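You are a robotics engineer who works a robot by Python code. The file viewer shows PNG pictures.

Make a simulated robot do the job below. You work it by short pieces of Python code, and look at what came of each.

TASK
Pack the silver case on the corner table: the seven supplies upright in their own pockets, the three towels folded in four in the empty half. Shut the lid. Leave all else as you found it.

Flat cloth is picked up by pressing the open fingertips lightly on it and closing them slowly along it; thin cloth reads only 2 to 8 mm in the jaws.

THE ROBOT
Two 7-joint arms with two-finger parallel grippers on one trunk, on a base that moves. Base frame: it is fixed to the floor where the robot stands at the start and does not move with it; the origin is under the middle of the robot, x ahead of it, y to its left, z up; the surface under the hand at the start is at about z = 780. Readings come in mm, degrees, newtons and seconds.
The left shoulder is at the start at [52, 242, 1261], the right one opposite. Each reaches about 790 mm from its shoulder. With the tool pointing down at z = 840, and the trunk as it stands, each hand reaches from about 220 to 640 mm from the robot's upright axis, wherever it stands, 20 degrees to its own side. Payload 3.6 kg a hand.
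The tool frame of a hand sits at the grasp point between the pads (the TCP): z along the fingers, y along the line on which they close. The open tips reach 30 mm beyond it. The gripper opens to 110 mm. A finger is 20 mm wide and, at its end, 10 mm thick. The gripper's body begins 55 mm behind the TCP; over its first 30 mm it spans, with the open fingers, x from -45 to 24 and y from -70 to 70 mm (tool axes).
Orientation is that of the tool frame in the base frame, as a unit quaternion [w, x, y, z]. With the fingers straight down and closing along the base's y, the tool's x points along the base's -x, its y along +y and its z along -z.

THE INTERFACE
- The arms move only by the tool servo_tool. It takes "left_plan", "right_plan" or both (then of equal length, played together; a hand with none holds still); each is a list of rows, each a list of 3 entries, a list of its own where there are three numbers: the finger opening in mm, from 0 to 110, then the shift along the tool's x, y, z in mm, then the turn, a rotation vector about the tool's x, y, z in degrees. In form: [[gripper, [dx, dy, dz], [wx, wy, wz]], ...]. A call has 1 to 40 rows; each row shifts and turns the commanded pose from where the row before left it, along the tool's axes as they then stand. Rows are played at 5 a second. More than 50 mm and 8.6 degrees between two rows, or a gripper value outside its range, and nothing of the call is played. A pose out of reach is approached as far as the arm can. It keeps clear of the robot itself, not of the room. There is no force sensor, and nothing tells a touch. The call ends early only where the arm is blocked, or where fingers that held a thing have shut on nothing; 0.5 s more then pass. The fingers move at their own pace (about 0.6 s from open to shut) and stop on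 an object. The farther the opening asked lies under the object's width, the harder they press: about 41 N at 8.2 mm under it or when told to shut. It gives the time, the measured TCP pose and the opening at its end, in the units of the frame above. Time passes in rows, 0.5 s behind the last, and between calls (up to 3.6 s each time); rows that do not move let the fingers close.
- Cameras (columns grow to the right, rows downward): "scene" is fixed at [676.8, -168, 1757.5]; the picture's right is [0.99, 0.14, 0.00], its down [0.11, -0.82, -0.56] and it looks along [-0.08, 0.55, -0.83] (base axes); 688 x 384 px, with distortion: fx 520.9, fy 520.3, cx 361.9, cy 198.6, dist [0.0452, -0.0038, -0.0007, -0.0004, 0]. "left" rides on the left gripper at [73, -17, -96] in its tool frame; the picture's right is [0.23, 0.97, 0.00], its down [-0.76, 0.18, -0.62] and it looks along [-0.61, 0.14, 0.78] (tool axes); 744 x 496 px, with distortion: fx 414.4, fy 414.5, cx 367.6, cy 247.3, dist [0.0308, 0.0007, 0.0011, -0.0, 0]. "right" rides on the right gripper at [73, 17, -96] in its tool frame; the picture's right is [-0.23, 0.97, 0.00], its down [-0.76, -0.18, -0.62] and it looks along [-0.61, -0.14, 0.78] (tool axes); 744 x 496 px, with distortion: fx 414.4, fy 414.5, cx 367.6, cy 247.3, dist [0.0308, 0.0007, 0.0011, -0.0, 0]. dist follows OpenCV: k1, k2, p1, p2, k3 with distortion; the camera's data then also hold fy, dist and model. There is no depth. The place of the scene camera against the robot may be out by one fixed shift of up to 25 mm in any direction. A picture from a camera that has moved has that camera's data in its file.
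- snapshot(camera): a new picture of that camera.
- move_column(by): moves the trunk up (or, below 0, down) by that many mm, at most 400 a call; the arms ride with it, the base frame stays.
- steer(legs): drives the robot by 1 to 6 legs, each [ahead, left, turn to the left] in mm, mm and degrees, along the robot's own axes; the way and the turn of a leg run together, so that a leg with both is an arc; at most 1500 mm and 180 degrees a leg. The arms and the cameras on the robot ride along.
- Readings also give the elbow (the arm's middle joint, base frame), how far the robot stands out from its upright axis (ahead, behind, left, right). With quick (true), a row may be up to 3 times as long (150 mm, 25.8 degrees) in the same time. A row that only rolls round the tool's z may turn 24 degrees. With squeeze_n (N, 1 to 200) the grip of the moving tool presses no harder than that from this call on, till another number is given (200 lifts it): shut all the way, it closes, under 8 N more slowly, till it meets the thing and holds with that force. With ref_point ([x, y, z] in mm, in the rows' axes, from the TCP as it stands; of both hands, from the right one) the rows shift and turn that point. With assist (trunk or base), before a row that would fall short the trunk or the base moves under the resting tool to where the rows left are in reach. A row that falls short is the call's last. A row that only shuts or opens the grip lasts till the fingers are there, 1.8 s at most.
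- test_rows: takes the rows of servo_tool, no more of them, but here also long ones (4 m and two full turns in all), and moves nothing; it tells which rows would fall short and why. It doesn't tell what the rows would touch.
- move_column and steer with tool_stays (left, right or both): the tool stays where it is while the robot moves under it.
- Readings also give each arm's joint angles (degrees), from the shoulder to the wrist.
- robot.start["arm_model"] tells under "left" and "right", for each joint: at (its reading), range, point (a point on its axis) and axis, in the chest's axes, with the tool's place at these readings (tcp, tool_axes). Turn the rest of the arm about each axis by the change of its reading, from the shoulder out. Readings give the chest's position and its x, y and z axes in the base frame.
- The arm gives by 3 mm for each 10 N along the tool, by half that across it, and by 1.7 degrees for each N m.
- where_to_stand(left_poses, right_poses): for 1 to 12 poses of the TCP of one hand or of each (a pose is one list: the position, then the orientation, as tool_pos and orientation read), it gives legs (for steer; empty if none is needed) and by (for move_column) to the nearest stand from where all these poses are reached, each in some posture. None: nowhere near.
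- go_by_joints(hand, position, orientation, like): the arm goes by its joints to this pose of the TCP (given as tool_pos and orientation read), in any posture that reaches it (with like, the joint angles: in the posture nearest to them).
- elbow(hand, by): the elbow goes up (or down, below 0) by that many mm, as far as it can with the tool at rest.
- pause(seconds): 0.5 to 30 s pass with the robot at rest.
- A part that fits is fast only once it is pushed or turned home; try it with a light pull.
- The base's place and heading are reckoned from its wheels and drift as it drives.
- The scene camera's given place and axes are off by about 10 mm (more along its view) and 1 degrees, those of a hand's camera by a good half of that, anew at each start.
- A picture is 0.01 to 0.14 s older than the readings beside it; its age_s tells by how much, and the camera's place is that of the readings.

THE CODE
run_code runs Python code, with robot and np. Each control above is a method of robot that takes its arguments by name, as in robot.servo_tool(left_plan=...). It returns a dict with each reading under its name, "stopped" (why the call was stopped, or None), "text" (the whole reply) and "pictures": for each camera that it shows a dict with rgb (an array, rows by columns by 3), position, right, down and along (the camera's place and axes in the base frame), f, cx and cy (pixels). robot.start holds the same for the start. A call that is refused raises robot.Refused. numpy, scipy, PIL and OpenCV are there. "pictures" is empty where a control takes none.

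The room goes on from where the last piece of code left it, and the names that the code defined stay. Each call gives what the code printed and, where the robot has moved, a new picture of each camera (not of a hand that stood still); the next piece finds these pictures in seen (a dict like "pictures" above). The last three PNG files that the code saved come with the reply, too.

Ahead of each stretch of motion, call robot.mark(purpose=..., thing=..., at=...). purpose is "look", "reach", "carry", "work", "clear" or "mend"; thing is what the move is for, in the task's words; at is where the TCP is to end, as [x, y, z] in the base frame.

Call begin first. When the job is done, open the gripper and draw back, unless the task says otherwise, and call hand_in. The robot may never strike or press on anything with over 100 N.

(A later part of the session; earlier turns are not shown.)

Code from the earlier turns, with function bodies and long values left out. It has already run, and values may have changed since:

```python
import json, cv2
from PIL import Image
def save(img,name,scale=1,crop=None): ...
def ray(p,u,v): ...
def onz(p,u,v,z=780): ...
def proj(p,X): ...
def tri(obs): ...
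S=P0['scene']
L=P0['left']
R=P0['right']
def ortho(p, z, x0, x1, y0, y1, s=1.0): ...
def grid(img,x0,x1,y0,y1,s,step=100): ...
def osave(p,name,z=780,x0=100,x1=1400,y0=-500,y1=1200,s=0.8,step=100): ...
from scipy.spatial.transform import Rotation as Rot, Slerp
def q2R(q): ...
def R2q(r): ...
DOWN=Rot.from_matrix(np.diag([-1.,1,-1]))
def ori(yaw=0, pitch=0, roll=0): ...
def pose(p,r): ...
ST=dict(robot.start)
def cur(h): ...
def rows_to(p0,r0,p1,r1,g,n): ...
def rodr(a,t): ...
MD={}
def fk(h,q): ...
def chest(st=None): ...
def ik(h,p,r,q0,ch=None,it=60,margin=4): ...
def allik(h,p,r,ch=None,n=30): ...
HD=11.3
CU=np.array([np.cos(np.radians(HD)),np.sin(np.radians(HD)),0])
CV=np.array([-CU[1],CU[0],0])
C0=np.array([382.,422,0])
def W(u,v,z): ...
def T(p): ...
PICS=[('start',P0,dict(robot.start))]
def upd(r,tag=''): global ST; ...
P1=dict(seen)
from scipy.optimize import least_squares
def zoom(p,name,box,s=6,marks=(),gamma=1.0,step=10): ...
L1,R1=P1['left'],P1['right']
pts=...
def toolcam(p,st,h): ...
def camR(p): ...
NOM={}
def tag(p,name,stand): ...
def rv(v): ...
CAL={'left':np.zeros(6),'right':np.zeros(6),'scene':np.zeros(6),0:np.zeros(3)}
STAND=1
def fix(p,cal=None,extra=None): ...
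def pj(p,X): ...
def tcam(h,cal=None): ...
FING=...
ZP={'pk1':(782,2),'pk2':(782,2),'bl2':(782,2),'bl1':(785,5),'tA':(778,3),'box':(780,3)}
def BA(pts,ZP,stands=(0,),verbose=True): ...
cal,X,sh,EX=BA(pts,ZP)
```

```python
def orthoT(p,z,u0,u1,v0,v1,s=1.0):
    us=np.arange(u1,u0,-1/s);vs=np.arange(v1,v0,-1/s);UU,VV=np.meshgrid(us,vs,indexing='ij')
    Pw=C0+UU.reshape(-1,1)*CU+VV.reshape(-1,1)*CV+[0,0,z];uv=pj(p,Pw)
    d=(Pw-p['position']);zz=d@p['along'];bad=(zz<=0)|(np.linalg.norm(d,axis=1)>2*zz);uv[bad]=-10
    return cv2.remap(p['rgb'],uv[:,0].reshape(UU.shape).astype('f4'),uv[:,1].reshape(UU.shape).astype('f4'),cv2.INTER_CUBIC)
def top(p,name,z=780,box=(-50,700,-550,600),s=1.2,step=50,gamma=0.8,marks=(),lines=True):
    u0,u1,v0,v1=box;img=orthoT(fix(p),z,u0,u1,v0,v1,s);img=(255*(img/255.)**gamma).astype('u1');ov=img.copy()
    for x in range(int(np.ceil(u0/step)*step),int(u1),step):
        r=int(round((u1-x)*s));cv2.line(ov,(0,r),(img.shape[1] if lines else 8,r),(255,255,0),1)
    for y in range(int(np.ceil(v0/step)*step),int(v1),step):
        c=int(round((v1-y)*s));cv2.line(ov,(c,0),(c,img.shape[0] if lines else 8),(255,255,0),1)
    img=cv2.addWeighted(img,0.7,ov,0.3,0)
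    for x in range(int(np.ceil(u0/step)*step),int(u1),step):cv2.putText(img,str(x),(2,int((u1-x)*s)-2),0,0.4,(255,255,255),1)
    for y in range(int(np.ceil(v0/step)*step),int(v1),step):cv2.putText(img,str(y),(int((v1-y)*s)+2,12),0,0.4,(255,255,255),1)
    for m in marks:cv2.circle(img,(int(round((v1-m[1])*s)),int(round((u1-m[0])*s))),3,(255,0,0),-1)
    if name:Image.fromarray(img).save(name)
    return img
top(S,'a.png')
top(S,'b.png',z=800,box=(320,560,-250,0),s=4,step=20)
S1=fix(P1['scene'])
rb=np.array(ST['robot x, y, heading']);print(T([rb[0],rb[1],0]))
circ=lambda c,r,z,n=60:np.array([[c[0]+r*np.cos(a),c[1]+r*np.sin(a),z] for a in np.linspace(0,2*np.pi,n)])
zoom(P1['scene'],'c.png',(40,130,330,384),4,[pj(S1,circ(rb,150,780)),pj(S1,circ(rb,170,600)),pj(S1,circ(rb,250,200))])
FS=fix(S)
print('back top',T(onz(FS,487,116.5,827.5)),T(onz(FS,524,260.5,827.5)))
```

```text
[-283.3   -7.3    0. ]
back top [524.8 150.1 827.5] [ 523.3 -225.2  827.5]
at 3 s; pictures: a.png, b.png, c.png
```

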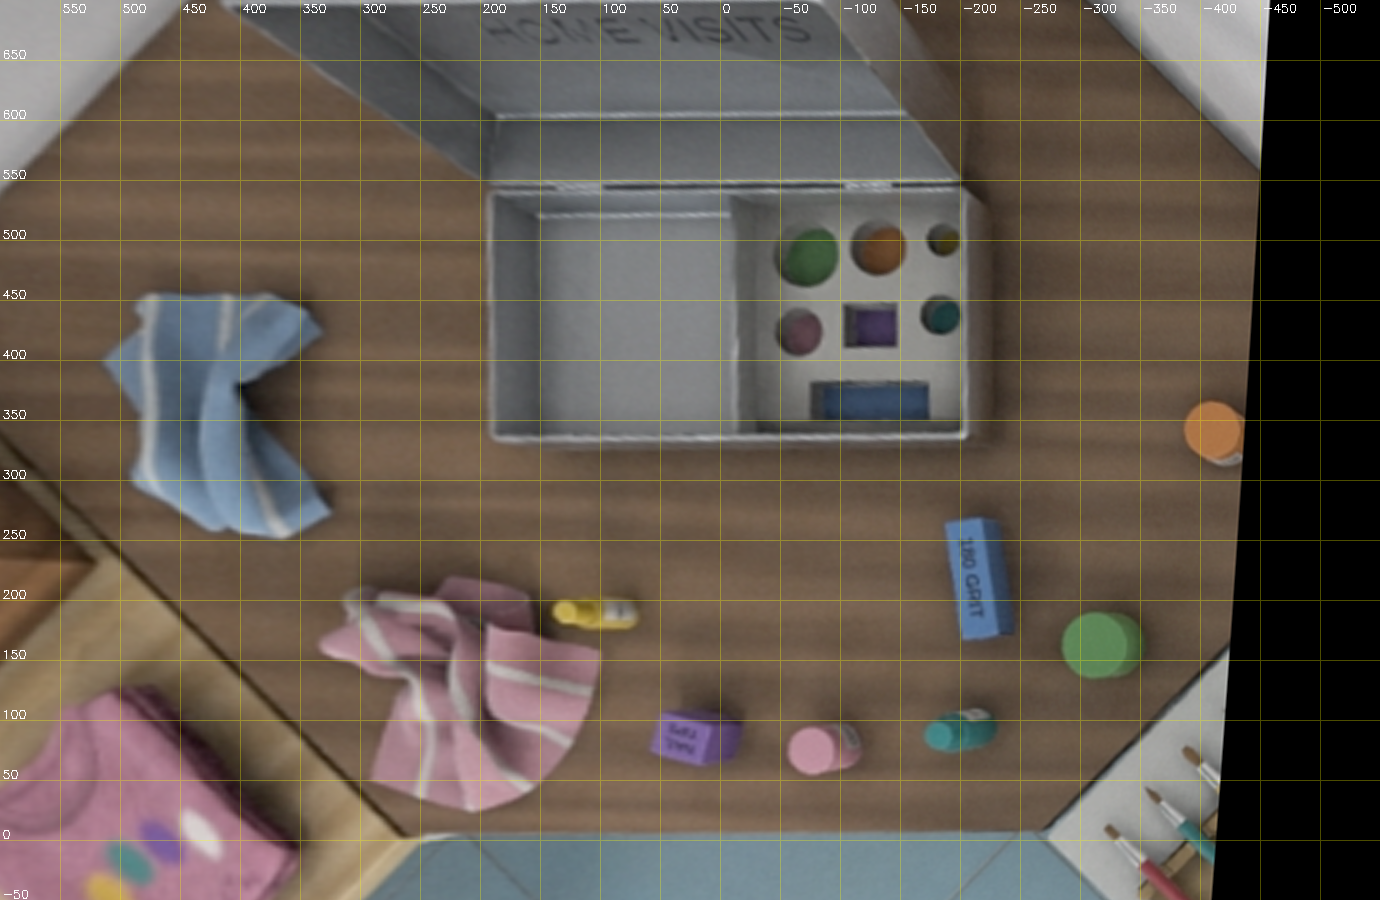

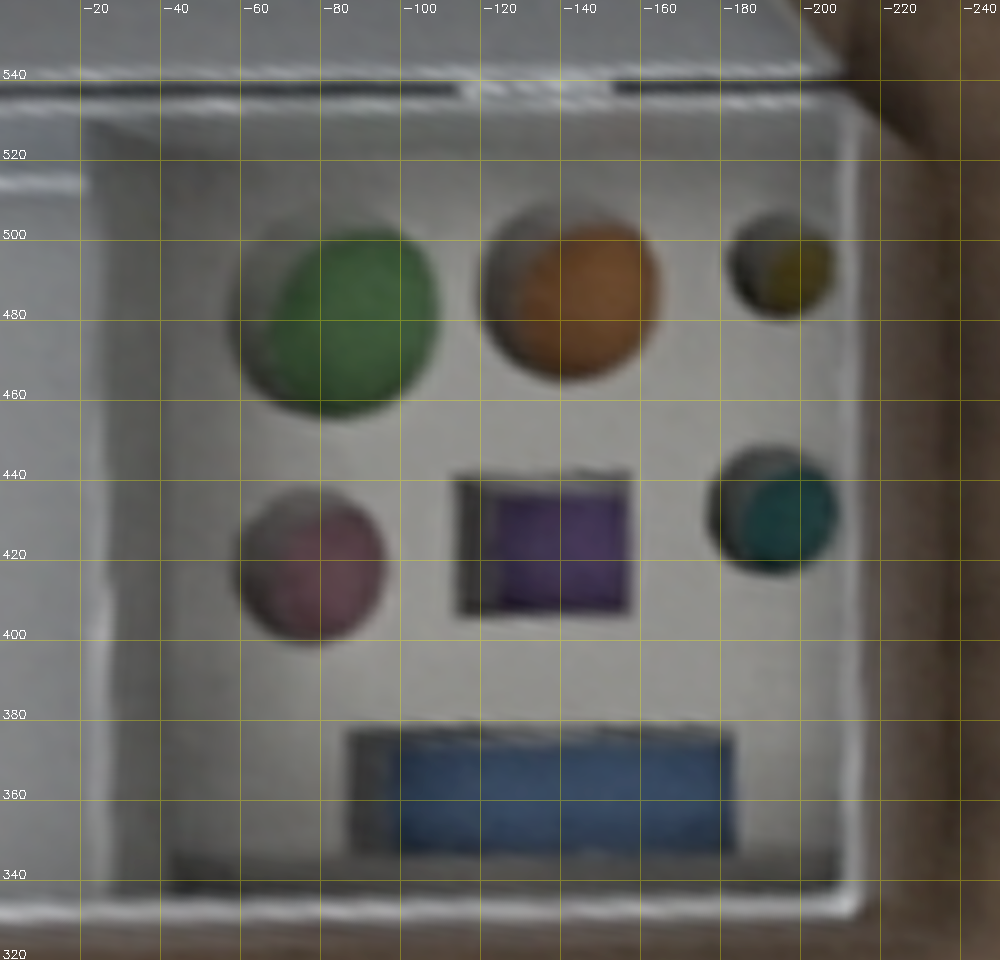

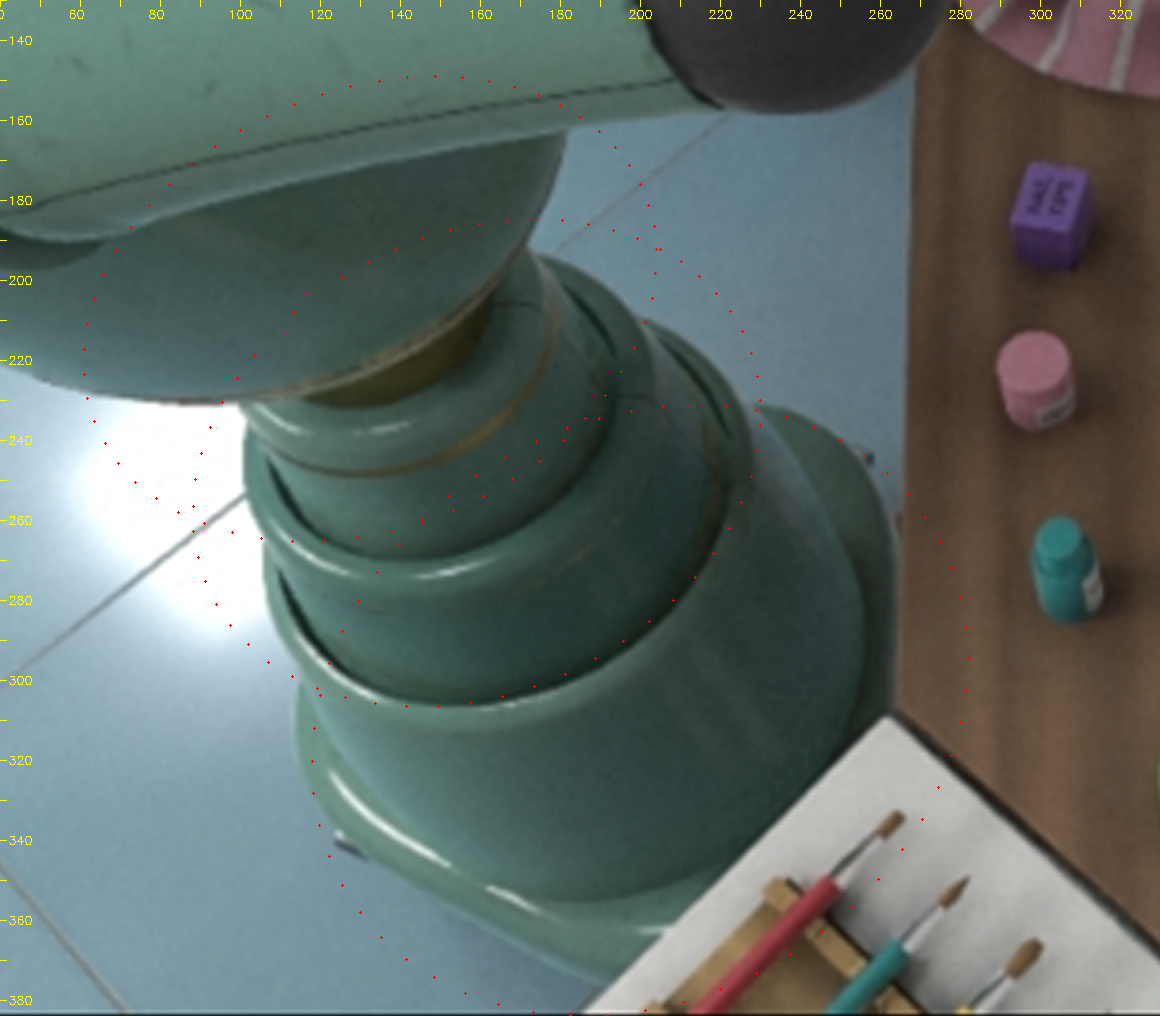

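```python
def snap(t='',cams=('scene','right','left')):
    PP={c:tag(robot.snapshot(camera=c)['pictures'][c],c,STAND) for c in cams}
    PICS.append((t,PP,dict(ST)));return PP
def upd(r):
    for k,v in r.items():
        if k not in('pictures',): ST[k]=v
    if r.get('stopped'): print('STOPPED',r['stopped'])
    return r
def mark(purpose,thing,at): robot.mark(purpose=purpose,thing=thing,at=[round(float(a),1) for a in at])
p,_=cur('right');mark('reach','the supplies on the corner table',p+[0,0,-170])
r=upd(robot.move_column(by=-170));print(r['text'])
P2=snap('col')
```

```text
time_s: 5.5
left_tool_pos: [312.8, 842.5, 938.0]
left_orientation: [0.0, -0.096, 0.995, 0.002]
left_opening: 110.0
left_joint angles: [31.9, 135.5, -37.6, 137.2, 131.6, -61.2, 32.5]
left_elbow: [76.1, 834.8, 1294.9]
right_tool_pos: [436.3, 449.4, 971.9]
right_orientation: [-0.001, -0.099, 0.995, 0.0]
right_opening: 110.0
right_joint angles: [125.9, 8.1, -93.5, 116.8, -99.8, 96.2, -103.0]
right_elbow: [544.1, 183.0, 1201.2]
trunk travel left (down, up): [-206.0, 557.0]
robot x, y, heading: [105.5, 358.9, 11.0]
stands out: [470.0, 320.0, 550.0, 320.0]
chest position: [189.5, 375.7, 1092.1]
chest axes: [[0.9513, 0.1868, -0.2453], [-0.1927, 0.9813, -0.0003], [0.2407, 0.0476, 0.9694]]
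at 5 s; pictures: scene, right, left
```

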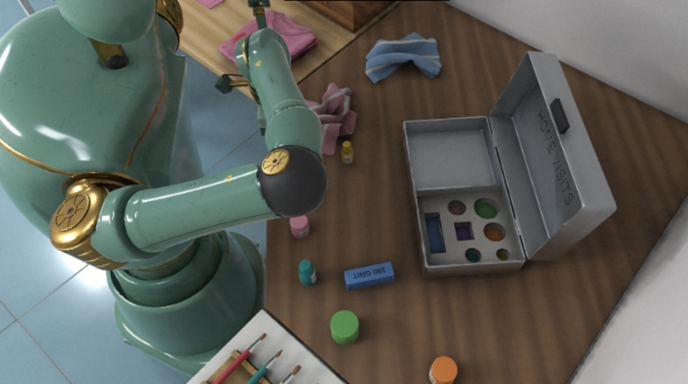

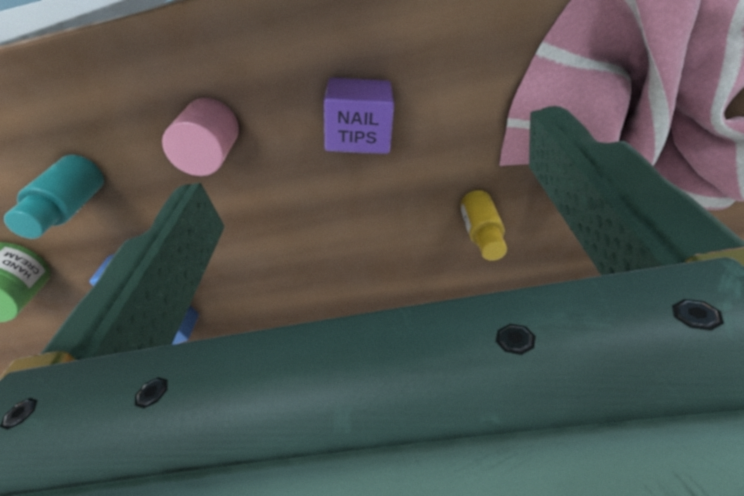

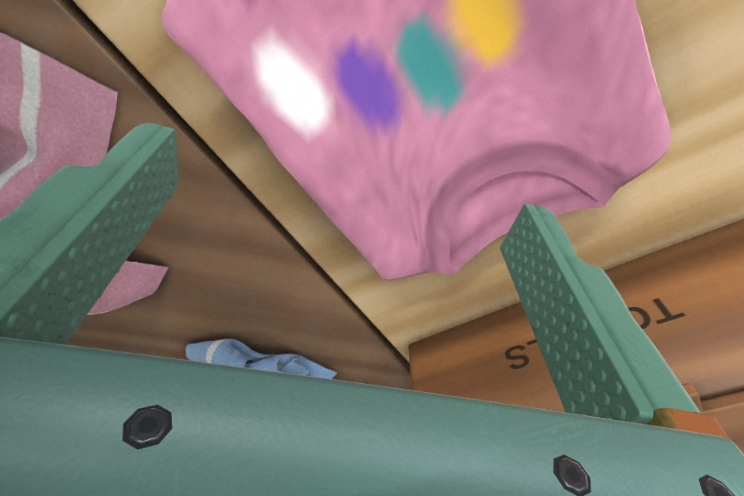

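```python
def oT(yaw=0,pitch=0,roll=0): return ori(HD+yaw,pitch,roll)
def chest_at(u,v,hd,dz=-170):
    bow=np.radians(5.06+(14.2-5.06)*dz/-170);fx=31+(85.6-31)*dz/-170
    Rz=rv([0,0,HD+hd]);return W(u,v,0)+Rz@np.array([fx,0,1262.9+dz]),Rz@rv([0,np.degrees(bow),0])
def sweep(h,p,r,ch,n=25):
    out=[];c,Rc=ch
    for q in allik(h,p,r,ch,n):
        el=c+Rc@fk(h,q)[2][3];rng=MD[h]['rng'];mg=np.minimum(q-rng[:,0],rng[:,1]-q).min()
        out.append((q,el,mg))
    return out
tg={'green':(163,-328,835,15,0),'pgreen':(481,-83,880,15,0),'pyel':(494,-196,900,15,0),'orange':(340,-425,850,15,0),'yel':(190,79,850,15,0),'teal':(95,-215,860,0,0),'tealup':(95,-215,920,0,0),'pink':(80,-101,835,0,0),'ppink':(418,-78,880,0,0),'pur':(90,5,835,0,-13),'blueL':(218,-228,825,0,97),'blueR':(218,-228,825,0,-83),'pblue':(361,-135,860,0,0)}
ch=chest_at(-283,-7,18)
for k,(u,v,z,pt,yw) in tg.items():
    o=sweep('right',W(u,v,z),oT(yw,pt),ch,16)
    for sg in(1,-1):
        b=[a for a in o if a[0][5]*sg>0 and a[1][2]>1000]
        if b:
            a=max(b,key=lambda a:a[2]);print(k,sg,len(b),a[0].round(),T(a[1]).round(),round(a[2]))
        else: print(k,sg,'none')
```

```text
green 1 3 [ -46.   63.   52.  139. -148.   99. -166.] [-112. -509. 1011.] 5
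green -1 none
pgreen 1 1 [ 117.   28. -126.   57.  -94.   72. -157.] [ 199. -238. 1137.] 15
pgreen -1 1 [  83.   26.  -47.   57.   84. -114.   73.] [ 192. -233. 1003.] 49
pyel 1 none
pyel -1 7 [  87.   40.  -53.   58.   93. -110.   62.] [ 182. -305. 1029.] 54
orange 1 2 [121.   9. 117.  92.  70.  68.  78.] [ 194. -186. 1166.] 30
orange -1 6 [ 28.  91. -24.  92. 106. -77.  43.] [  14. -493. 1086.] 52
yel 1 none
yel -1 1 [ 100.   23.  -96.  113.  104. -109.  144.] [ 204. -202. 1063.] 28
teal 1 none
teal -1 none
tealup 1 none
tealup -1 none
pink 1 none
pink -1 none
ppink 1 3 [123. -18. 134.  63.  32.  79. 145.] [ 147.  -42. 1166.] 5
ppink -1 2 [  87.   31.  -59.   63.  112. -128.   89.] [ 193. -253. 1020.] 36
pur 1 3 [ 117.   29. -117.  132. -119.   80.  -69.] [ 199. -239. 1137.] 12
pur -1 4 [  93.   34.  -93.  132.  112. -108.  164.] [ 194. -265. 1036.] 8
blueL 1 none
blueL -1 7 [-31. 113.  22. 124. 109. -70. -13.] [  85. -440. 1160.] 20
blueR 1 none
blueR -1 1 [-24. 143.  -4. 124. 119. -32. 147.] [ 117. -331. 1266.] 4
pblue 1 5 [ -50.  139.   40.   87.  -86.   72. -151.] [ 171. -313. 1178.] 8
pblue -1 5 [ 107.   50. -101.   87.  122.  -98.   84.] [ 170. -348. 1093.] 42
at 5 s; pictures: none, as the robot has not moved
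```

```python
for q4 in (2,10,20,30,45,60,90,120,130,140,144):
    q=MD['right']['at'].copy();q[3]=q4;_,_,pp,_=fk('right',q);print(q4,round(np.linalg.norm(pp[5]-pp[1])),end='; ')
print()
def swd(h,p,r,ch):
    c,Rc=ch;return np.linalg.norm(p-190*r.apply([0,0,1])-(c+Rc@MD[h]['pt'][1]))
for (u,hd,dz) in ((-283,0,-170),(-283,8,-170),(-283,12,-170),(-283,18,-170),(-250,0,-170),(-283,12,-100),(-283,18,-100),(-283,0,-270)):
    ch=chest_at(u,-7,hd,dz)
    print(u,hd,dz,{k:round(swd('right',W(a,b,z),oT(yw,pt),ch)) for k,(a,b,z,pt,yw) in dict(tg,pteal=(432,-194,880,0,0)).items()})
```

```text
2 601; 10 603; 20 601; 30 595; 45 577; 60 549; 90 466; 120 351; 130 307; 140 261; 144 242; 
-283 0 -170 {'green': 311, 'pgreen': 633, 'pyel': 626, 'orange': 504, 'yel': 461, 'teal': 278, 'tealup': 276, 'pink': 304, 'ppink': 621, 'pur': 375, 'blueL': 404, 'blueR': 404, 'pblue': 553, 'pteal': 613}
-283 8 -170 {'green': 285, 'pgreen': 597, 'pyel': 592, 'orange': 480, 'yel': 427, 'teal': 244, 'tealup': 242, 'pink': 269, 'ppink': 585, 'pur': 340, 'blueL': 371, 'blueR': 371, 'pblue': 517, 'pteal': 579}
-283 12 -170 {'green': 275, 'pgreen': 580, 'pyel': 576, 'orange': 471, 'yel': 409, 'teal': 229, 'tealup': 227, 'pink': 251, 'ppink': 567, 'pur': 323, 'blueL': 356, 'blueR': 356, 'pblue': 501, 'pteal': 563}
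-283 18 -170 {'green': 264, 'pgreen': 555, 'pyel': 554, 'orange': 460, 'yel': 382, 'teal': 208, 'tealup': 205, 'pink': 225, 'ppink': 542, 'pur': 296, 'blueL': 336, 'blueR': 336, 'pblue': 476, 'pteal': 541}
-250 0 -170 {'green': 280, 'pgreen': 601, 'pyel': 593, 'orange': 474, 'yel': 439, 'teal': 246, 'tealup': 244, 'pink': 277, 'ppink': 589, 'pur': 352, 'blueL': 371, 'blueR': 371, 'pblue': 521, 'pteal': 580}
-283 12 -100 {'green': 318, 'pgreen': 609, 'pyel': 603, 'orange': 501, 'yel': 442, 'teal': 271, 'tealup': 252, 'pink': 296, 'ppink': 596, 'pur': 361, 'blueL': 397, 'blueR': 397, 'pblue': 533, 'pteal': 592}
-283 18 -100 {'green': 305, 'pgreen': 584, 'pyel': 580, 'orange': 488, 'yel': 417, 'teal': 250, 'tealup': 230, 'pink': 273, 'ppink': 571, 'pur': 337, 'blueL': 377, 'blueR': 377, 'pblue': 509, 'pteal': 569}
-283 0 -270 {'green': 274, 'pgreen': 607, 'pyel': 602, 'orange': 474, 'yel': 439, 'teal': 252, 'tealup': 274, 'pink': 274, 'ppink': 596, 'pur': 349, 'blueL': 367, 'blueR': 367, 'pblue': 524, 'pteal': 587}
at 5 s; pictures: none, as the robot has not moved
```

```python
mark('reach','the green jar',W(50,90,972))
r=upd(robot.steer(legs=[[0,0,12]]));print(r['text'])
STAND=2
P3=snap('turn')
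```

```text
time_s: 6.7
left_tool_pos: [208.9, 874.9, 938.0]
left_orientation: [-0.001, -0.198, 0.98, 0.001]
left_opening: 110.0
left_joint angles: [31.9, 135.5, -37.6, 137.1, 131.8, -61.4, 32.5]
left_elbow: [-22.2, 819.9, 1294.0]
right_tool_pos: [411.4, 516.3, 971.0]
right_orientation: [-0.002, -0.201, 0.98, 0.0]
right_opening: 110.0
right_joint angles: [125.8, 8.1, -93.6, 116.7, -99.9, 96.2, -103.1]
right_elbow: [570.1, 278.1, 1200.9]
trunk travel left (down, up): [-205.0, 558.0]
robot x, y, heading: [103.0, 359.9, 22.6]
stands out: [470.0, 330.0, 550.0, 320.0]
chest position: [184.4, 393.0, 1092.0]
chest axes: [[0.8923, 0.3788, -0.2458], [-0.3907, 0.9205, 0.0002], [0.2263, 0.0959, 0.9693]]
at 7 s; pictures: scene, right, left
```

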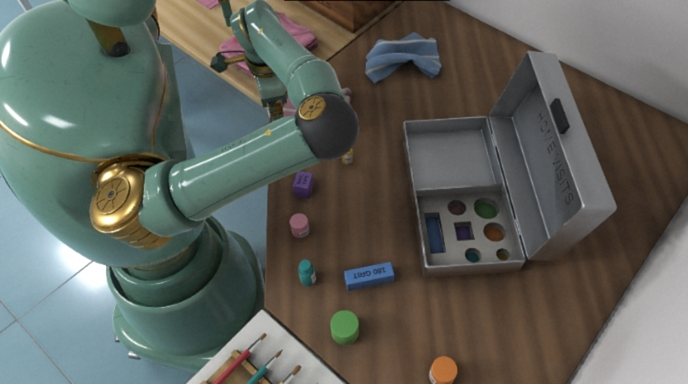

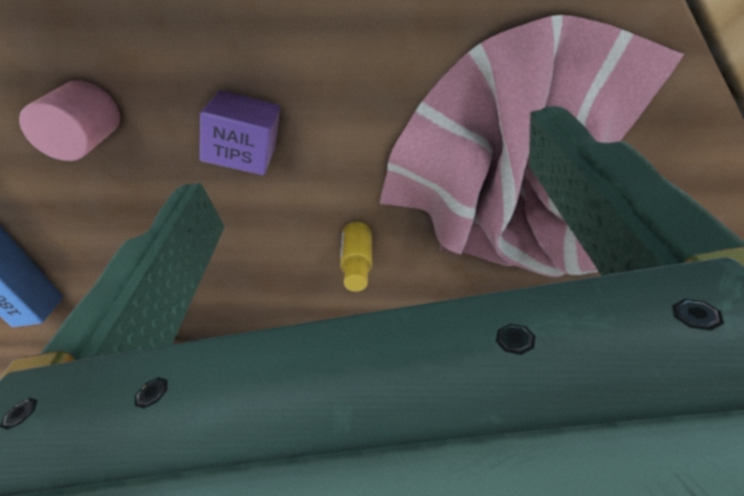

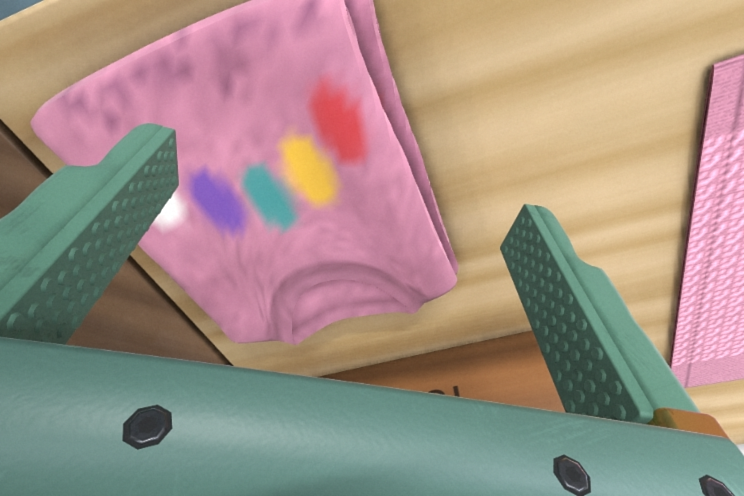

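```python
def wp(p,r=None,g=None,v=42,b=30): return dict(p=np.array(p,float),r=r,g=g,v=v,b=b)
GR={'left':110.,'right':110.}
def samples(h,wps,start=None,acc=0.45,wmax=7.5):
    p0,r0=start[:2] if start else cur(h);g0=start[2] if start else GR[h]
    Pn=[p0];Rn=[r0];Gn=[g0]
    for w in wps: Pn.append(w['p']);Rn.append(w['r'] if w['r'] is not None else Rn[-1]);Gn.append(w['g'] if w['g'] is not None else Gn[-1])
    n=len(wps);ts=np.linspace(0,n,200*n+1);Pn=np.array(Pn)
    P=np.stack([np.interp(ts,np.arange(n+1),Pn[:,k]) for k in range(3)],1)
    for i in range(1,n):
        la=np.linalg.norm(Pn[i]-Pn[i-1]);lb=np.linalg.norm(Pn[i+1]-Pn[i]);b=min(wps[i-1]['b'],la/2,lb/2)
        if b<0.5:continue
        fa,fb=b/la,b/lb;m=(ts>=i-fa)&(ts<=i+fb);t=ts[m];s=np.where(t<i,(t-(i-fa))/fa/2,0.5+(t-i)/fb/2)[:,None]
        A=Pn[i]+(Pn[i-1]-Pn[i])*fa;B=Pn[i]+(Pn[i+1]-Pn[i])*fb;P[m]=(1-s)**2*A+2*s*(1-s)*Pn[i]+s*s*B
    sl=Slerp(np.arange(n+1),Rot.concatenate(Rn));RR=sl(ts)
    dp=np.linalg.norm(np.diff(P,axis=0),axis=1);dr=np.degrees((RR[:-1].inv()*RR[1:]).magnitude())
    vm=np.array([wps[min(int(t),n-1)]['v'] for t in ts[:-1]],float)
    dl=np.maximum(np.maximum(dp,dr*42/wmax),1e-6);vl=dl/np.maximum(np.maximum(dp/vm,dr/wmax),1e-9);vl=np.minimum(vl,45)
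    a=42*acc;vv=np.r_[1.5,vl[1:],1.5]
    for i in range(1,len(vv)):vv[i]=min(vv[i],np.sqrt(vv[i-1]**2+2*a*dl[i-1]))
    for i in range(len(vv)-2,-1,-1):vv[i]=min(vv[i],np.sqrt(vv[i+1]**2+2*a*dl[i]))
    tt=np.r_[0,np.cumsum(2*dl/(vv[1:]+vv[:-1]))];N=max(1,int(np.ceil(tt[-1])))
    tq=np.clip(np.interp(np.arange(1,N+1)*tt[-1]/N,tt,ts),0,n)
    return [(np.array([np.interp(t,ts,P[:,k]) for k in range(3)]),sl(t),float(np.interp(t,np.arange(n+1),Gn))) for t in tq]
def torows(h,sm,start=None):
    pp,rp=start[:2] if start else cur(h);rows=[]
    for p,r,g in sm:
        rows.append([round(float(g),2),[round(float(a),3) for a in rp.inv().apply(p-pp)],[round(float(a),4) for a in (rp.inv()*r).as_rotvec(degrees=True)]]);pp,rp=p,r
    return rows
def pad(sms):
    n=max(len(s) for s in sms.values());return {h:list(s)+[s[-1]]*(n-len(s)) for h,s in sms.items()}
def status():
    for h in('right','left'):
        p,r=cur(h);e=(oT().inv()*r)
        print(h,T(p),'yaw/pitch/roll',ypr(r),'open',ST[h+'_opening'],'q',np.round(ST[h+'_joint angles']),'elb',T(ST[h+'_elbow']).round())
    print('chest',T(ST['chest position']),'t',ST['time_s'])
def ypr(r):
    a=(r*DOWN.inv()).as_euler('ZXY',degrees=True);return np.array([a[0]-HD,-a[2],a[1]])
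def test(**sms):
    sms=pad(sms);n=len(next(iter(sms.values())));k=int(np.ceil(n/40))
    sms={h:s[k-1::k]+([s[-1]] if n%k else []) for h,s in sms.items()}
    r=robot.test_rows(**{h+'_plan':torows(h,s) for h,s in sms.items()});print(n,'rows; test:',r['text']);return r
def play(opts={},**sms):
    sms=pad(sms);rows={h:torows(h,s) for h,s in sms.items()};n=len(next(iter(rows.values())))
    for i in range(0,n,40):
        r=upd(robot.servo_tool(**{h+'_plan':rw[i:i+40] for h,rw in rows.items()},**opts))
        if r.get('stopped'): print(r['text']);break
    for h,s in sms.items():
        GR[h]=s[-1][2];p,rr=cur(h);print(h,n,'rows; err',T(p)-T(s[-1][0]),round(np.degrees((rr.inv()*s[-1][1]).magnitude()),2),'open',ST[h+'_opening'])
    return r
def hold(sm,g,n=1): return sm+[(sm[-1][0],sm[-1][1],float(g))]*n
R2,R3,L2,L3=P2['right'],P3['right'],P2['left'],P3['left']
a=[zoom(R1,None,(325,10,395,85),8),zoom(R2,None,(310,68,410,168),6),zoom(R3,None,(190,82,290,182),6)]
Image.fromarray(np.hstack(a)).save('a.png')
a=[zoom(R2,None,(480,140,520,180),8),zoom(R3,None,(360,185,400,225),8),zoom(R3,None,(660,35,700,75),8),zoom(L2,None,(95,70,135,110),8)]
Image.fromarray(np.hstack(a)).save('b.png')
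```

```text
at 7 s; pictures: a.png, b.png
```

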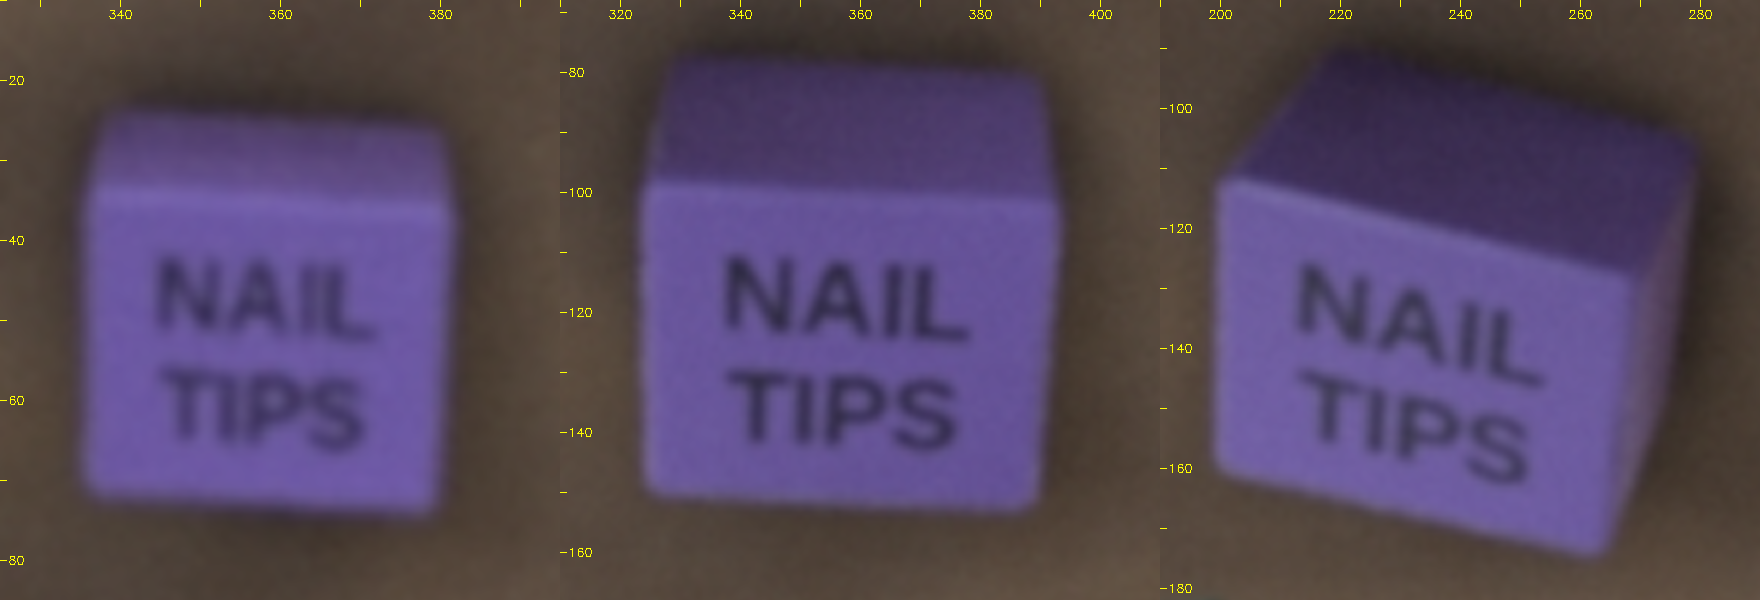

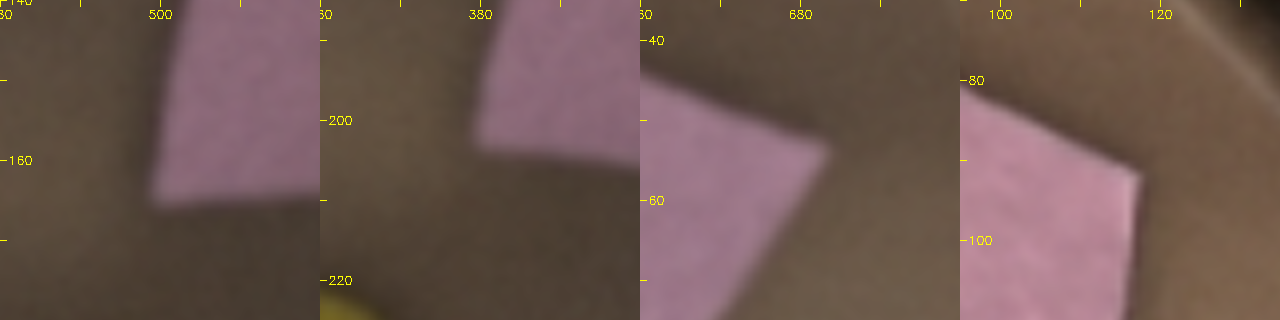

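```python
pts['pk1']+=[(R2,498.9,165.9),(R3,379.2,203.6)]
pts['pk2']+=[(R3,683.7,53.6),(L2,117.6,91.8)]
pts['pu1']=[(R1,335.8,33.0),(R2,323.5,98.2),(R3,199.5,111.0)]
pts['pu2']=[(R1,381.8,35.3),(R2,393.6,101.6),(R3,269.7,127.6)]
pts['pu3']=[(R1,379.9,74.8),(R2,389.7,153.7),(R3,264.4,175.3)]
pts['pu4']=[(R1,335.2,72.0),(R2,324.0,150.3),(R3,199.0,160.4)]
pts['yel']+=[(R2,494,250.5),(R3,355,283)]
pts['pink']+=[(R2,193.5,147.5),(R3,54,134.5)]
CAL[1]=np.zeros(3)
cal,X,sh,EX=BA(pts,ZP,stands=(0,1));CAL.update(cal)
```

```text
left finger [-0.2  0.6  0.1 -0.7  0.1 -0.2  0.1  0.2]
right finger [-0.5 -0.4  0.9  0.3  0.2  0.1 -0.5  0.1]
pk1 [159.3  96.4 782.5] [ 0.4 -0.1 -0.7 -0.6 -0.4  0.2  0.7  0.2  0.  -0.2]
pk2 [ 52.3 289.2 780.6] [-0.3 -0.8 -0.3  0.   0.   0.1  0.  -0.  -0.  -0. ]
bl1 [273.7 319.1 785. ] [ 0.2 -0.3 -0.1 -0.1]
bl2 [399.3 509.6 781.7] [ 0.1 -0.1 -0.  -0.1]
tA [  10.  -271.   775.1] [-0.   0.3  0.3  0.1 -0.1 -0. ]
box [231.4 517.  781.3] [ 0.3  0.7  0.2 -0.2 -0.1  0.1]
cFL [327.9 145.6 829. ] [-0.1 -0.2  0.1 -0.4 -0.1  0.4]
cFR [ 332.8 -225.9  829.5] [ 1.2 -1.3 -0.5 -0.3 -0.1 -0.5]
yel [190.2  77.  842.5] [-0.2  0.6  0.4  0.9  0.3 -0.2 -0.3  0.1 -0.  -0.3]
pink [  81.2 -103.   822.5] [-0.   0.3  0.6  0.  -0.1 -0.3 -0.2 -0.4 -0.   1.  -0.  -0.3]
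green [ 164.  -329.3  823.4] [-0.3 -0.3 -0.3  0.2  0.2 -0. ]
teal [  96.7 -217.6  848.2] [-0.1  0.   0.   0. ]
pur [ 91.2   2.1 823.8] [-0.3  0.5  0.1  0.3  0.1 -0.1]
ppink [418.2 -79.8 801.9] [-0.2  0.3  0.2  0.2]
pteal [ 432.7 -194.8  802.1] [-0.1  0.1  0.1  0.1]
ppur [ 424.6 -138.   800.9] [-0.2  0.3  0.2  0.2]
pu1 [ 70.3 -14.6 815.2] [-0.1  0.2  0.1 -0.3 -0.1  0.2]
pu2 [ 81.3  26.4 815.4] [ 0.1  0.2 -0.1 -0.4 -0.   0.3]
pu3 [114.1  17.8 816.7] [-0.  -0.2 -0.2 -0.1  0.2  0.3]
pu4 [103.1 -23.9 815.3] [ 0.2  0.3 -0.  -0.2 -0.1  0. ]
{'left': array([ 4.28, -1.36, 10.56,  0.54, -0.08, -0.2 ]), 'right': array([ 0.58,  4.46,  2.94, -0.19,  0.46, -0.17]), 'scene': array([ -3.17,  12.21, -12.65,  -1.38,   0.48,   0.05]), 0: array([ 4.13, -4.02,  0.52]), 1: array([ 1.15, -3.03,  0.25])} [-0.38  0.39 -0.18 -0.44] 22.927089325806293
[[ 0.05  0.09 -0.49 -0.04  0.05  0.01]
 [ 0.26  0.07 -0.09  0.02 -0.04 -0.04]
 [-0.51 -0.06  0.8   0.    0.    0.09]
 [-0.02  0.09 -0.18  0.    0.04  0.01]
 [ 0.39  0.09  0.02  0.01 -0.04 -0.01]
 [-0.14 -0.12 -0.03 -0.01  0.01 -0.01]
 [-0.04 -0.11  0.02 -0.02 -0.   -0.  ]]
at 7 s; pictures: none, as the robot has not moved
```

```python
from scipy.ndimage import map_coordinates, gaussian_filter1d
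RT=np.array([CU,CV,[0,0,1]]).T
def Wn(P): return np.atleast_2d(P)@RT.T+C0
def camT(p):
    # camera expressed in table axes
    f=fix(p);return dict(f,position=T(f['position']),right=RT.T@f['right'],down=RT.T@f['down'],along=RT.T@f['along'])
def arc(u,v,z,r,a0,a1,n=24):
    a=np.linspace(a0,a1,n);return np.c_[u+r*np.cos(a),v+r*np.sin(a),np.full(n,z)]
def seg(A,B,n=10,m=0.12): return np.array(A,float)+np.linspace(m,1-m,n)[:,None]*(np.array(B,float)-np.array(A,float))
def cyl_edges(c,u,v,z0,z1,r,top=True,bottom=True,sides=True):
    az=np.arctan2(c[1]-v,c[0]-u);d=np.hypot(c[1]-v,c[0]-u);t=np.arccos(min(0.95,r/d));out=[]
    if bottom: out.append(arc(u,v,z0,r,az-t*0.95,az+t*0.95))
    if top: out.append(arc(u,v,z1,r,az+t*1.05,az+2*np.pi-t*1.05))
    if sides:
        for s in(-1,1):
            x,y=u+r*np.cos(az+s*t),v+r*np.sin(az+s*t);out.append(seg([x,y,z0],[x,y,z1]))
    return out
def m_jar(o,c): return cyl_edges(c,o['u'],o['v'],o['z'],o['z']+o['h'],o['r'])
def m_bottle(o,c): return cyl_edges(c,o['u'],o['v'],o['z'],o['z']+o['hb'],o['r'],top=False)+cyl_edges(c,o['u'],o['v'],o['z']+o['h']-o['hc'],o['z']+o['h'],o['rc'],bottom=False)
def m_box(o,c):
    a=np.radians(o['yaw']);e1=np.array([np.cos(a),np.sin(a),0]);e2=np.array([-e1[1],e1[0],0]);B=np.array([o['u'],o['v'],o['z']]);H=np.array([0,0,o['h']])
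    cs=[B+e1*o['a']/2*i+e2*o['b']/2*j for i,j in((1,1),(-1,1),(-1,-1),(1,-1))];ns=[e2,-e1,-e2,e1];out=[]
    vis=[(c-cs[i])@ns[i]>0 for i in range(4)]
    for i in range(4):
        A,Bq=cs[i],cs[(i+1)%4];out.append(seg(A,Bq) if vis[i] else seg(A+H,Bq+H))
        if vis[i]!=vis[i-1]: out.append(seg(A,A+H))
    return out
def fingermask(p,st_open=None):
    # pixels hidden by the gripper (body and fingers)
    if p['cam']=='scene': return np.zeros(p['rgb'].shape[:2],bool)
    h=p['cam'];c=tcam(h);m=np.zeros(p['rgb'].shape[:2],'u1');g=p['open']/2
    for s in(-1,1):
        for (zz,th,w) in(((30.5,5),11,10.5),((6,-55),19,12.5)):
            cv2.fillConvexPoly(m,cv2.convexHull(pj(c,[[x,s*y,z] for x in(-w,w) for y in(g,g+th) for z in zz]).astype('i4')),1)
    poly=[(0,368),(744,250),(744,496),(0,496)] if h=='right' else [(0,335),(744,438),(744,496),(0,496)]
    cv2.fillPoly(m,[np.array(poly)],1)
    return cv2.dilate(m,np.ones((5,5),'u1'))>0
for t,PP,st in PICS:
    for k in PP:
        if k!='scene':PP[k]['open']=st[k+'_opening'];PP[k]['st']=st
def snap(t='',cams=('scene','right','left'),n=1):
    PP={}
    for c in cams:
        ps=[robot.snapshot(camera=c)['pictures'][c] for _ in range(n)];p=tag(ps[-1],c,STAND)
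        if n>1:p['rgb']=np.mean([a['rgb'] for a in ps],0).round().astype('u1')
        if c!='scene':p['open']=ST[c+'_opening'];p['st']=dict(ST)
        PP[c]=p
    PICS.append((t,PP,dict(ST)));return PP
def findedge(p,uv,nrm,rad):
    if 'lab' not in p: p['lab']=cv2.GaussianBlur(cv2.cvtColor((p['rgb']/255.).astype('f4'),cv2.COLOR_RGB2Lab),(0,0),0.6)
    s=np.arange(-rad-1,rad+1.01,0.25);tg=np.c_[-nrm[:,1],nrm[:,0]];pr=0
    for k in(-1,0,1):
        xy=(uv+k*tg)[:,None]+s[None,:,None]*nrm[:,None]
        pr=pr+np.stack([map_coordinates(p['lab'][...,c],[xy[...,1],xy[...,0]],order=1,mode='nearest') for c in range(3)],-1)/3
    g=np.linalg.norm(gaussian_filter1d(pr,2,axis=1,order=1),axis=2)*4;g[:,:4]=0;g[:,-4:]=0
    i=(g*(1-0.3*(s/(rad+1))**2)).argmax(1);ar=np.arange(len(i));i=np.clip(i,1,len(s)-2)
    a,b,c=g[ar,i-1],g[ar,i],g[ar,i+1];off=np.clip((a-c)/(2*(a-2*b+c)-1e-9),-1,1)
    return s[i]+off*0.25,b*((i>4)&(i<len(s)-5))
def fit(model,o,free,pics,prior={},rads=(8,5,3,2),cams=None,masks=None,gmin=1.2,show=None,zs=4,quiet=False):
    o=dict(o);o0=dict(o);cams=cams or [camT(p) for p in pics];masks=masks or [fingermask(p) for p in pics]
    for rad in rads:
        meas=[]
        for p,c,mk in zip(pics,cams,masks):
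            E=[pj(c,e) for e in model(o,c['position'])];tn=np.vstack([np.gradient(e,axis=0) for e in E]);uv=np.vstack(E)
            tn/=np.linalg.norm(tn,axis=1)[:,None]+1e-9;nr=np.c_[tn[:,1],-tn[:,0]]
            d,g=findedge(p,uv,nr,rad*(0.5 if p['cam']=='scene' else 1));q=uv+d[:,None]*nr;H,Wd=mk.shape
            ok=(q[:,0]>2)&(q[:,0]<Wd-3)&(q[:,1]>2)&(q[:,1]<H-3)&(g>gmin);qi=np.clip(q.round().astype(int),0,[Wd-1,H-1]);ui=np.clip(uv.round().astype(int),0,[Wd-1,H-1])
            ok&=~mk[qi[:,1],qi[:,0]]&~mk[ui[:,1],ui[:,0]];meas.append((q,nr,ok))
        def res(x):
            oo=dict(o,**dict(zip(free,x)));out=[]
            for c,(q,nr,ok) in zip(cams,meas):
                uv=pj(c,np.vstack(model(oo,c['position'])))
                out.append(((uv-q)*nr).sum(1)[ok] if len(uv)==len(q) else np.full(ok.sum(),5.))
            out.append([(oo[k]-o0[k])/s*2 for k,s in prior.items()]);return np.concatenate(out)
        s=least_squares(res,[o[k] for k in free],loss='soft_l1',f_scale=0.5,diff_step=None);o.update(dict(zip(free,map(float,s.x))))
    if not quiet:print({k:round(v,2) for k,v in o.items() if k in free},'n',[int(m[2].sum()) for m in meas],'med',np.median(abs(s.fun)).round(2))
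    if show:
        ims=[]
        for p,c,(q,nr,ok) in zip(pics,cams,meas):
            uv=pj(c,np.vstack(model(o,c['position'])));lo=np.maximum(uv.min(0)-12,0).astype(int);hi=np.minimum(uv.max(0)+12,p['rgb'].shape[1::-1]).astype(int)
            z=min(zs*2,1500/len(pics)/(hi[0]-lo[0]),800/(hi[1]-lo[1]));im=zoom(p,None,(*lo,*hi),z,[uv],gamma=0.7)
            for a in (q[ok]-lo)*z:cv2.circle(im,(int(round(a[0])),int(round(a[1]))),1,(0,255,255),-1)
            ims.append(im)
        Hh=max(i.shape[0] for i in ims);Image.fromarray(np.hstack([np.pad(i,((0,Hh-i.shape[0]),(0,2),(0,0))) for i in ims])).save(show)
    return o
OB={}
OB['yellow']=fit(m_bottle,dict(u=190,v=77,z=780,r=12,hb=36,h=62,hc=14,rc=8),['u','v','z','r','h','rc'],[R1,R2,R3,S],show='a.png')
OB['pink']=fit(m_jar,dict(u=81,v=-103,z=780,r=18,h=42),['u','v','z','r','h'],[R1,R2,R3,S],show='b.png')
OB['teal']=fit(m_bottle,dict(u=97,v=-218,z=780,r=15,hb=42,h=68,hc=14,rc=11),['u','v','z','r','h','rc'],[R1,R2,S],show='c.png')
OB['green']=fit(m_jar,dict(u=164,v=-329,z=780,r=25,h=43),['u','v','z','r','h'],[R,R1,S])
OB['purple']=fit(m_box,dict(u=92,v=1.5,z=780,a=34,b=42,h=36,yaw=-15),['u','v','z','a','b','h','yaw'],[R1,R2,R3,S])
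OB['blue']=fit(m_box,dict(u=218,v=-226,z=780,a=94,b=29,h=28,yaw=8),['u','v','z','a','b','h','yaw'],[R1,L,S])
OB['orange']=fit(m_jar,dict(u=335,v=-430,z=780,r=21.5,h=55),['u','v','h'],[S])
```

```text
{'u': 189.08, 'v': 76.93, 'z': 781.56, 'r': 11.47, 'h': 62.05, 'rc': 8.93} n [87, 88, 88, 85] med 0.39
{'u': 81.27, 'v': -103.64, 'z': 780.99, 'r': 18.62, 'h': 40.74} n [68, 68, 68, 59] med 0.53
{'u': 96.52, 'v': -216.69, 'z': 782.26, 'r': 15.63, 'h': 67.15, 'rc': 10.97} n [85, 88, 76] med 0.41
{'u': 164.93, 'v': -328.71, 'z': 786.62, 'r': 25.97, 'h': 40.36} n [68, 67, 68] med 0.34
{'u': 90.47, 'v': 2.11, 'z': 778.86, 'a': 32.93, 'b': 41.53, 'h': 41.92, 'yaw': -14.5} n [60, 60, 60, 60] med 0.44
{'u': 218.05, 'v': -225.49, 'z': 781.88, 'a': 94.22, 'b': 29.38, 'h': 32.29, 'yaw': 8.62} n [43, 43, 60] med 0.14
{'u': 335.21, 'v': -422.48, 'h': 51.24} n [49] med 0.21
at 7 s; pictures: a.png, b.png, c.png
```

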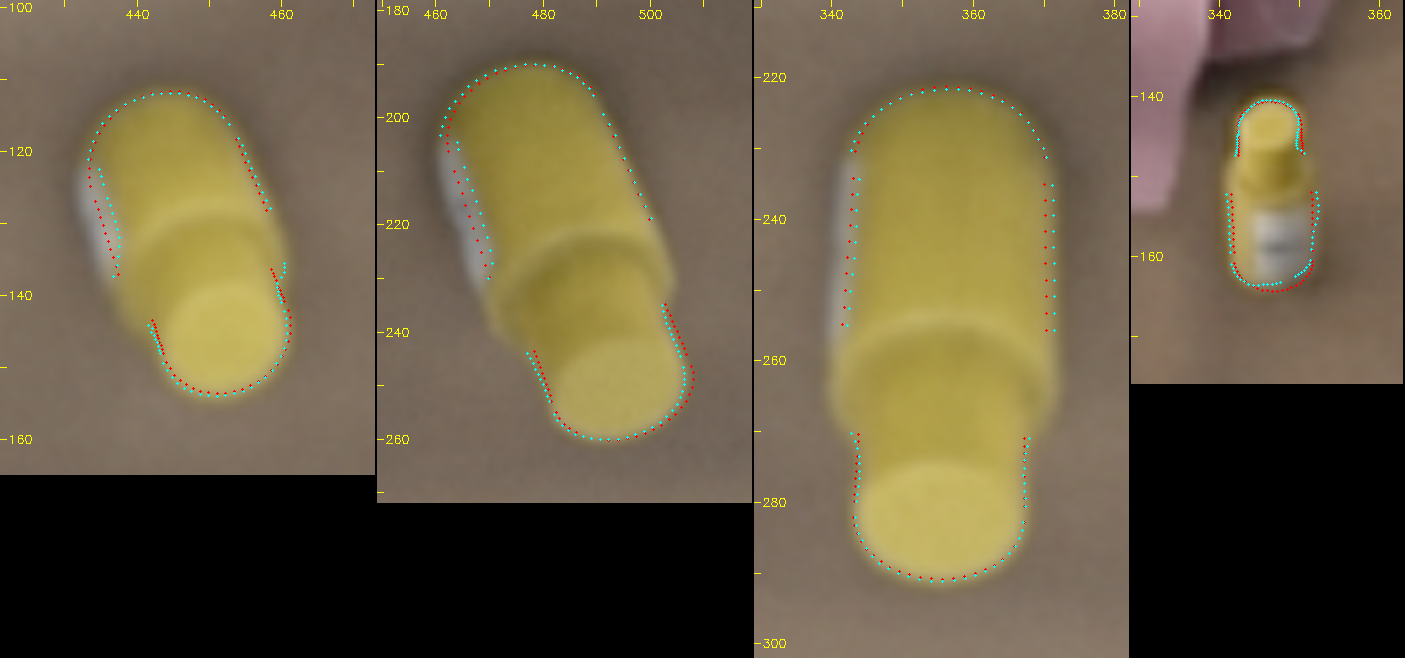

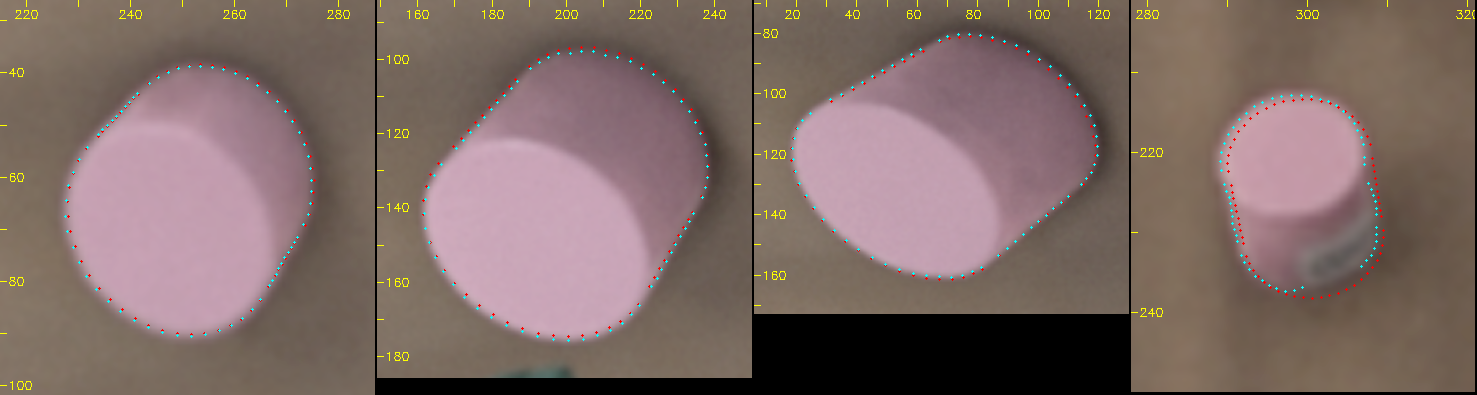

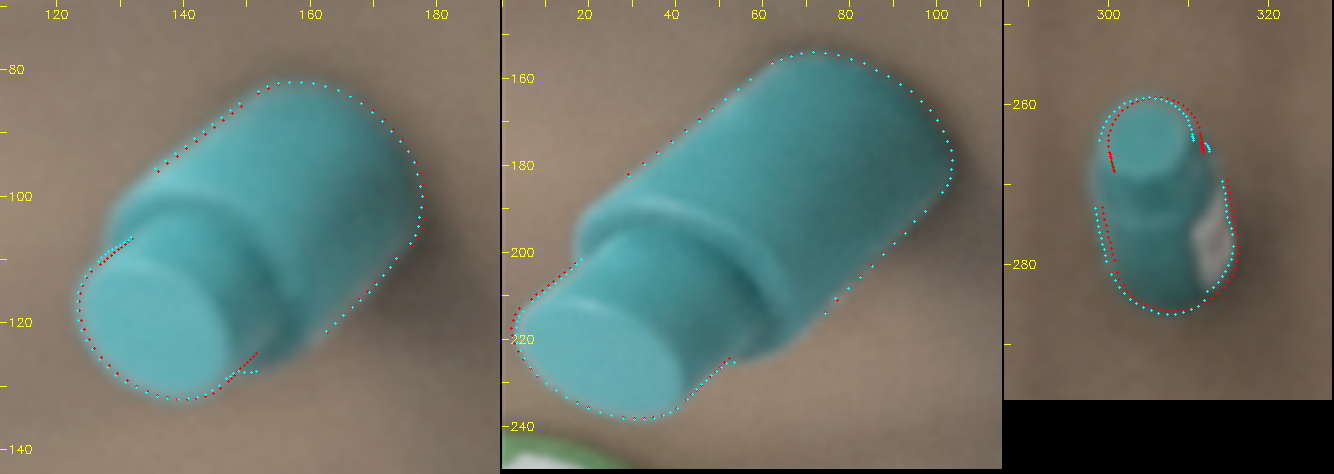

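```python
def m_ring(o,c): return [arc(o['u'],o['v'],o['z'],o['r'],0,2*np.pi*47/48,48)]
def m_rect(o,c):
    a=np.radians(o['yaw']);e1=np.array([np.cos(a),np.sin(a),0]);e2=np.array([-e1[1],e1[0],0]);B=np.array([o['u'],o['v'],o['z']])
    cs=[B+e1*o['a']/2*i+e2*o['b']/2*j for i,j in((1,1),(-1,1),(-1,-1),(1,-1))];return [seg(cs[i],cs[(i+1)%4],12) for i in range(4)]
PK={'green':dict(u=481,v=-84,z=801.5,r=26.5),'orange':dict(u=487,v=-143,z=801.5,r=23),'yellow':dict(u=494,v=-197,z=801.5,r=13.5),'pink':dict(u=418,v=-79.5,z=801.5,r=19.5),'teal':dict(u=432.5,v=-194.5,z=801.5,r=16.5),
'purple':dict(u=424.5,v=-137.5,z=801.5,a=37,b=44,yaw=0),'blue':dict(u=361,v=-136,z=801.5,a=33,b=97,yaw=0)}
def pm(o): return m_ring if 'r' in o else m_rect
for k,o in PK.items():
    print(k,end=' ');PK[k]=fit(pm(o),o,['u','v','r'] if 'r' in o else ['u','v','a','b'],[S],rads=(2,2),gmin=0.8)
y=OB['yellow'];o=oT(0,20)
def tcp_for(tip,o): return W(*tip)-30*o.apply([0,0,1])
gp=tcp_for((y['u']+2,y['v'],781+62-16),o)
sm=samples('right',[wp(gp-55*o.apply([0,0,1])+[0,0,5],o,45),wp(gp,b=0),wp(gp+[0,0,70]),wp(tcp_for((494,-197,900),o)),wp(tcp_for((494,-197,831),o))])
test(right=sm);status()
```

```text
green {'u': 481.65, 'v': -83.81, 'r': 26.55} n [42] med 0.06
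orange {'u': 487.45, 'v': -142.52, 'r': 22.6} n [45] med 0.07
yellow {'u': 493.94, 'v': -195.68, 'r': 13.16} n [48] med 0.1
pink {'u': 418.52, 'v': -78.43, 'r': 19.19} n [48] med 0.04
teal {'u': 432.89, 'v': -193.6, 'r': 16.33} n [48] med 0.07
purple {'u': 424.08, 'v': -136.47, 'a': 35.38, 'b': 43.86} n [48] med 0.07
blue {'u': 362.97, 'v': -136.21, 'a': 32.27, 'b': 97.05} n [48] med 0.07
20 rows; test: every row is in reach
right [ 47.3  86.7 971. ] yaw/pitch/roll [11.9 -0.2  0. ] open 110.0 q [ 126.    8.  -94.  117. -100.   96. -103.] elb [ 156. -178. 1201.]
left [-81. 478. 938.] yaw/pitch/roll [11.5 -0.1  0.1] open 110.0 q [ 32. 136. -38. 137. 132. -61.  32.] elb [-318.  469. 1294.]
chest [-199.5   10.3 1092. ] t 6.7
at 7 s; pictures: scene
```

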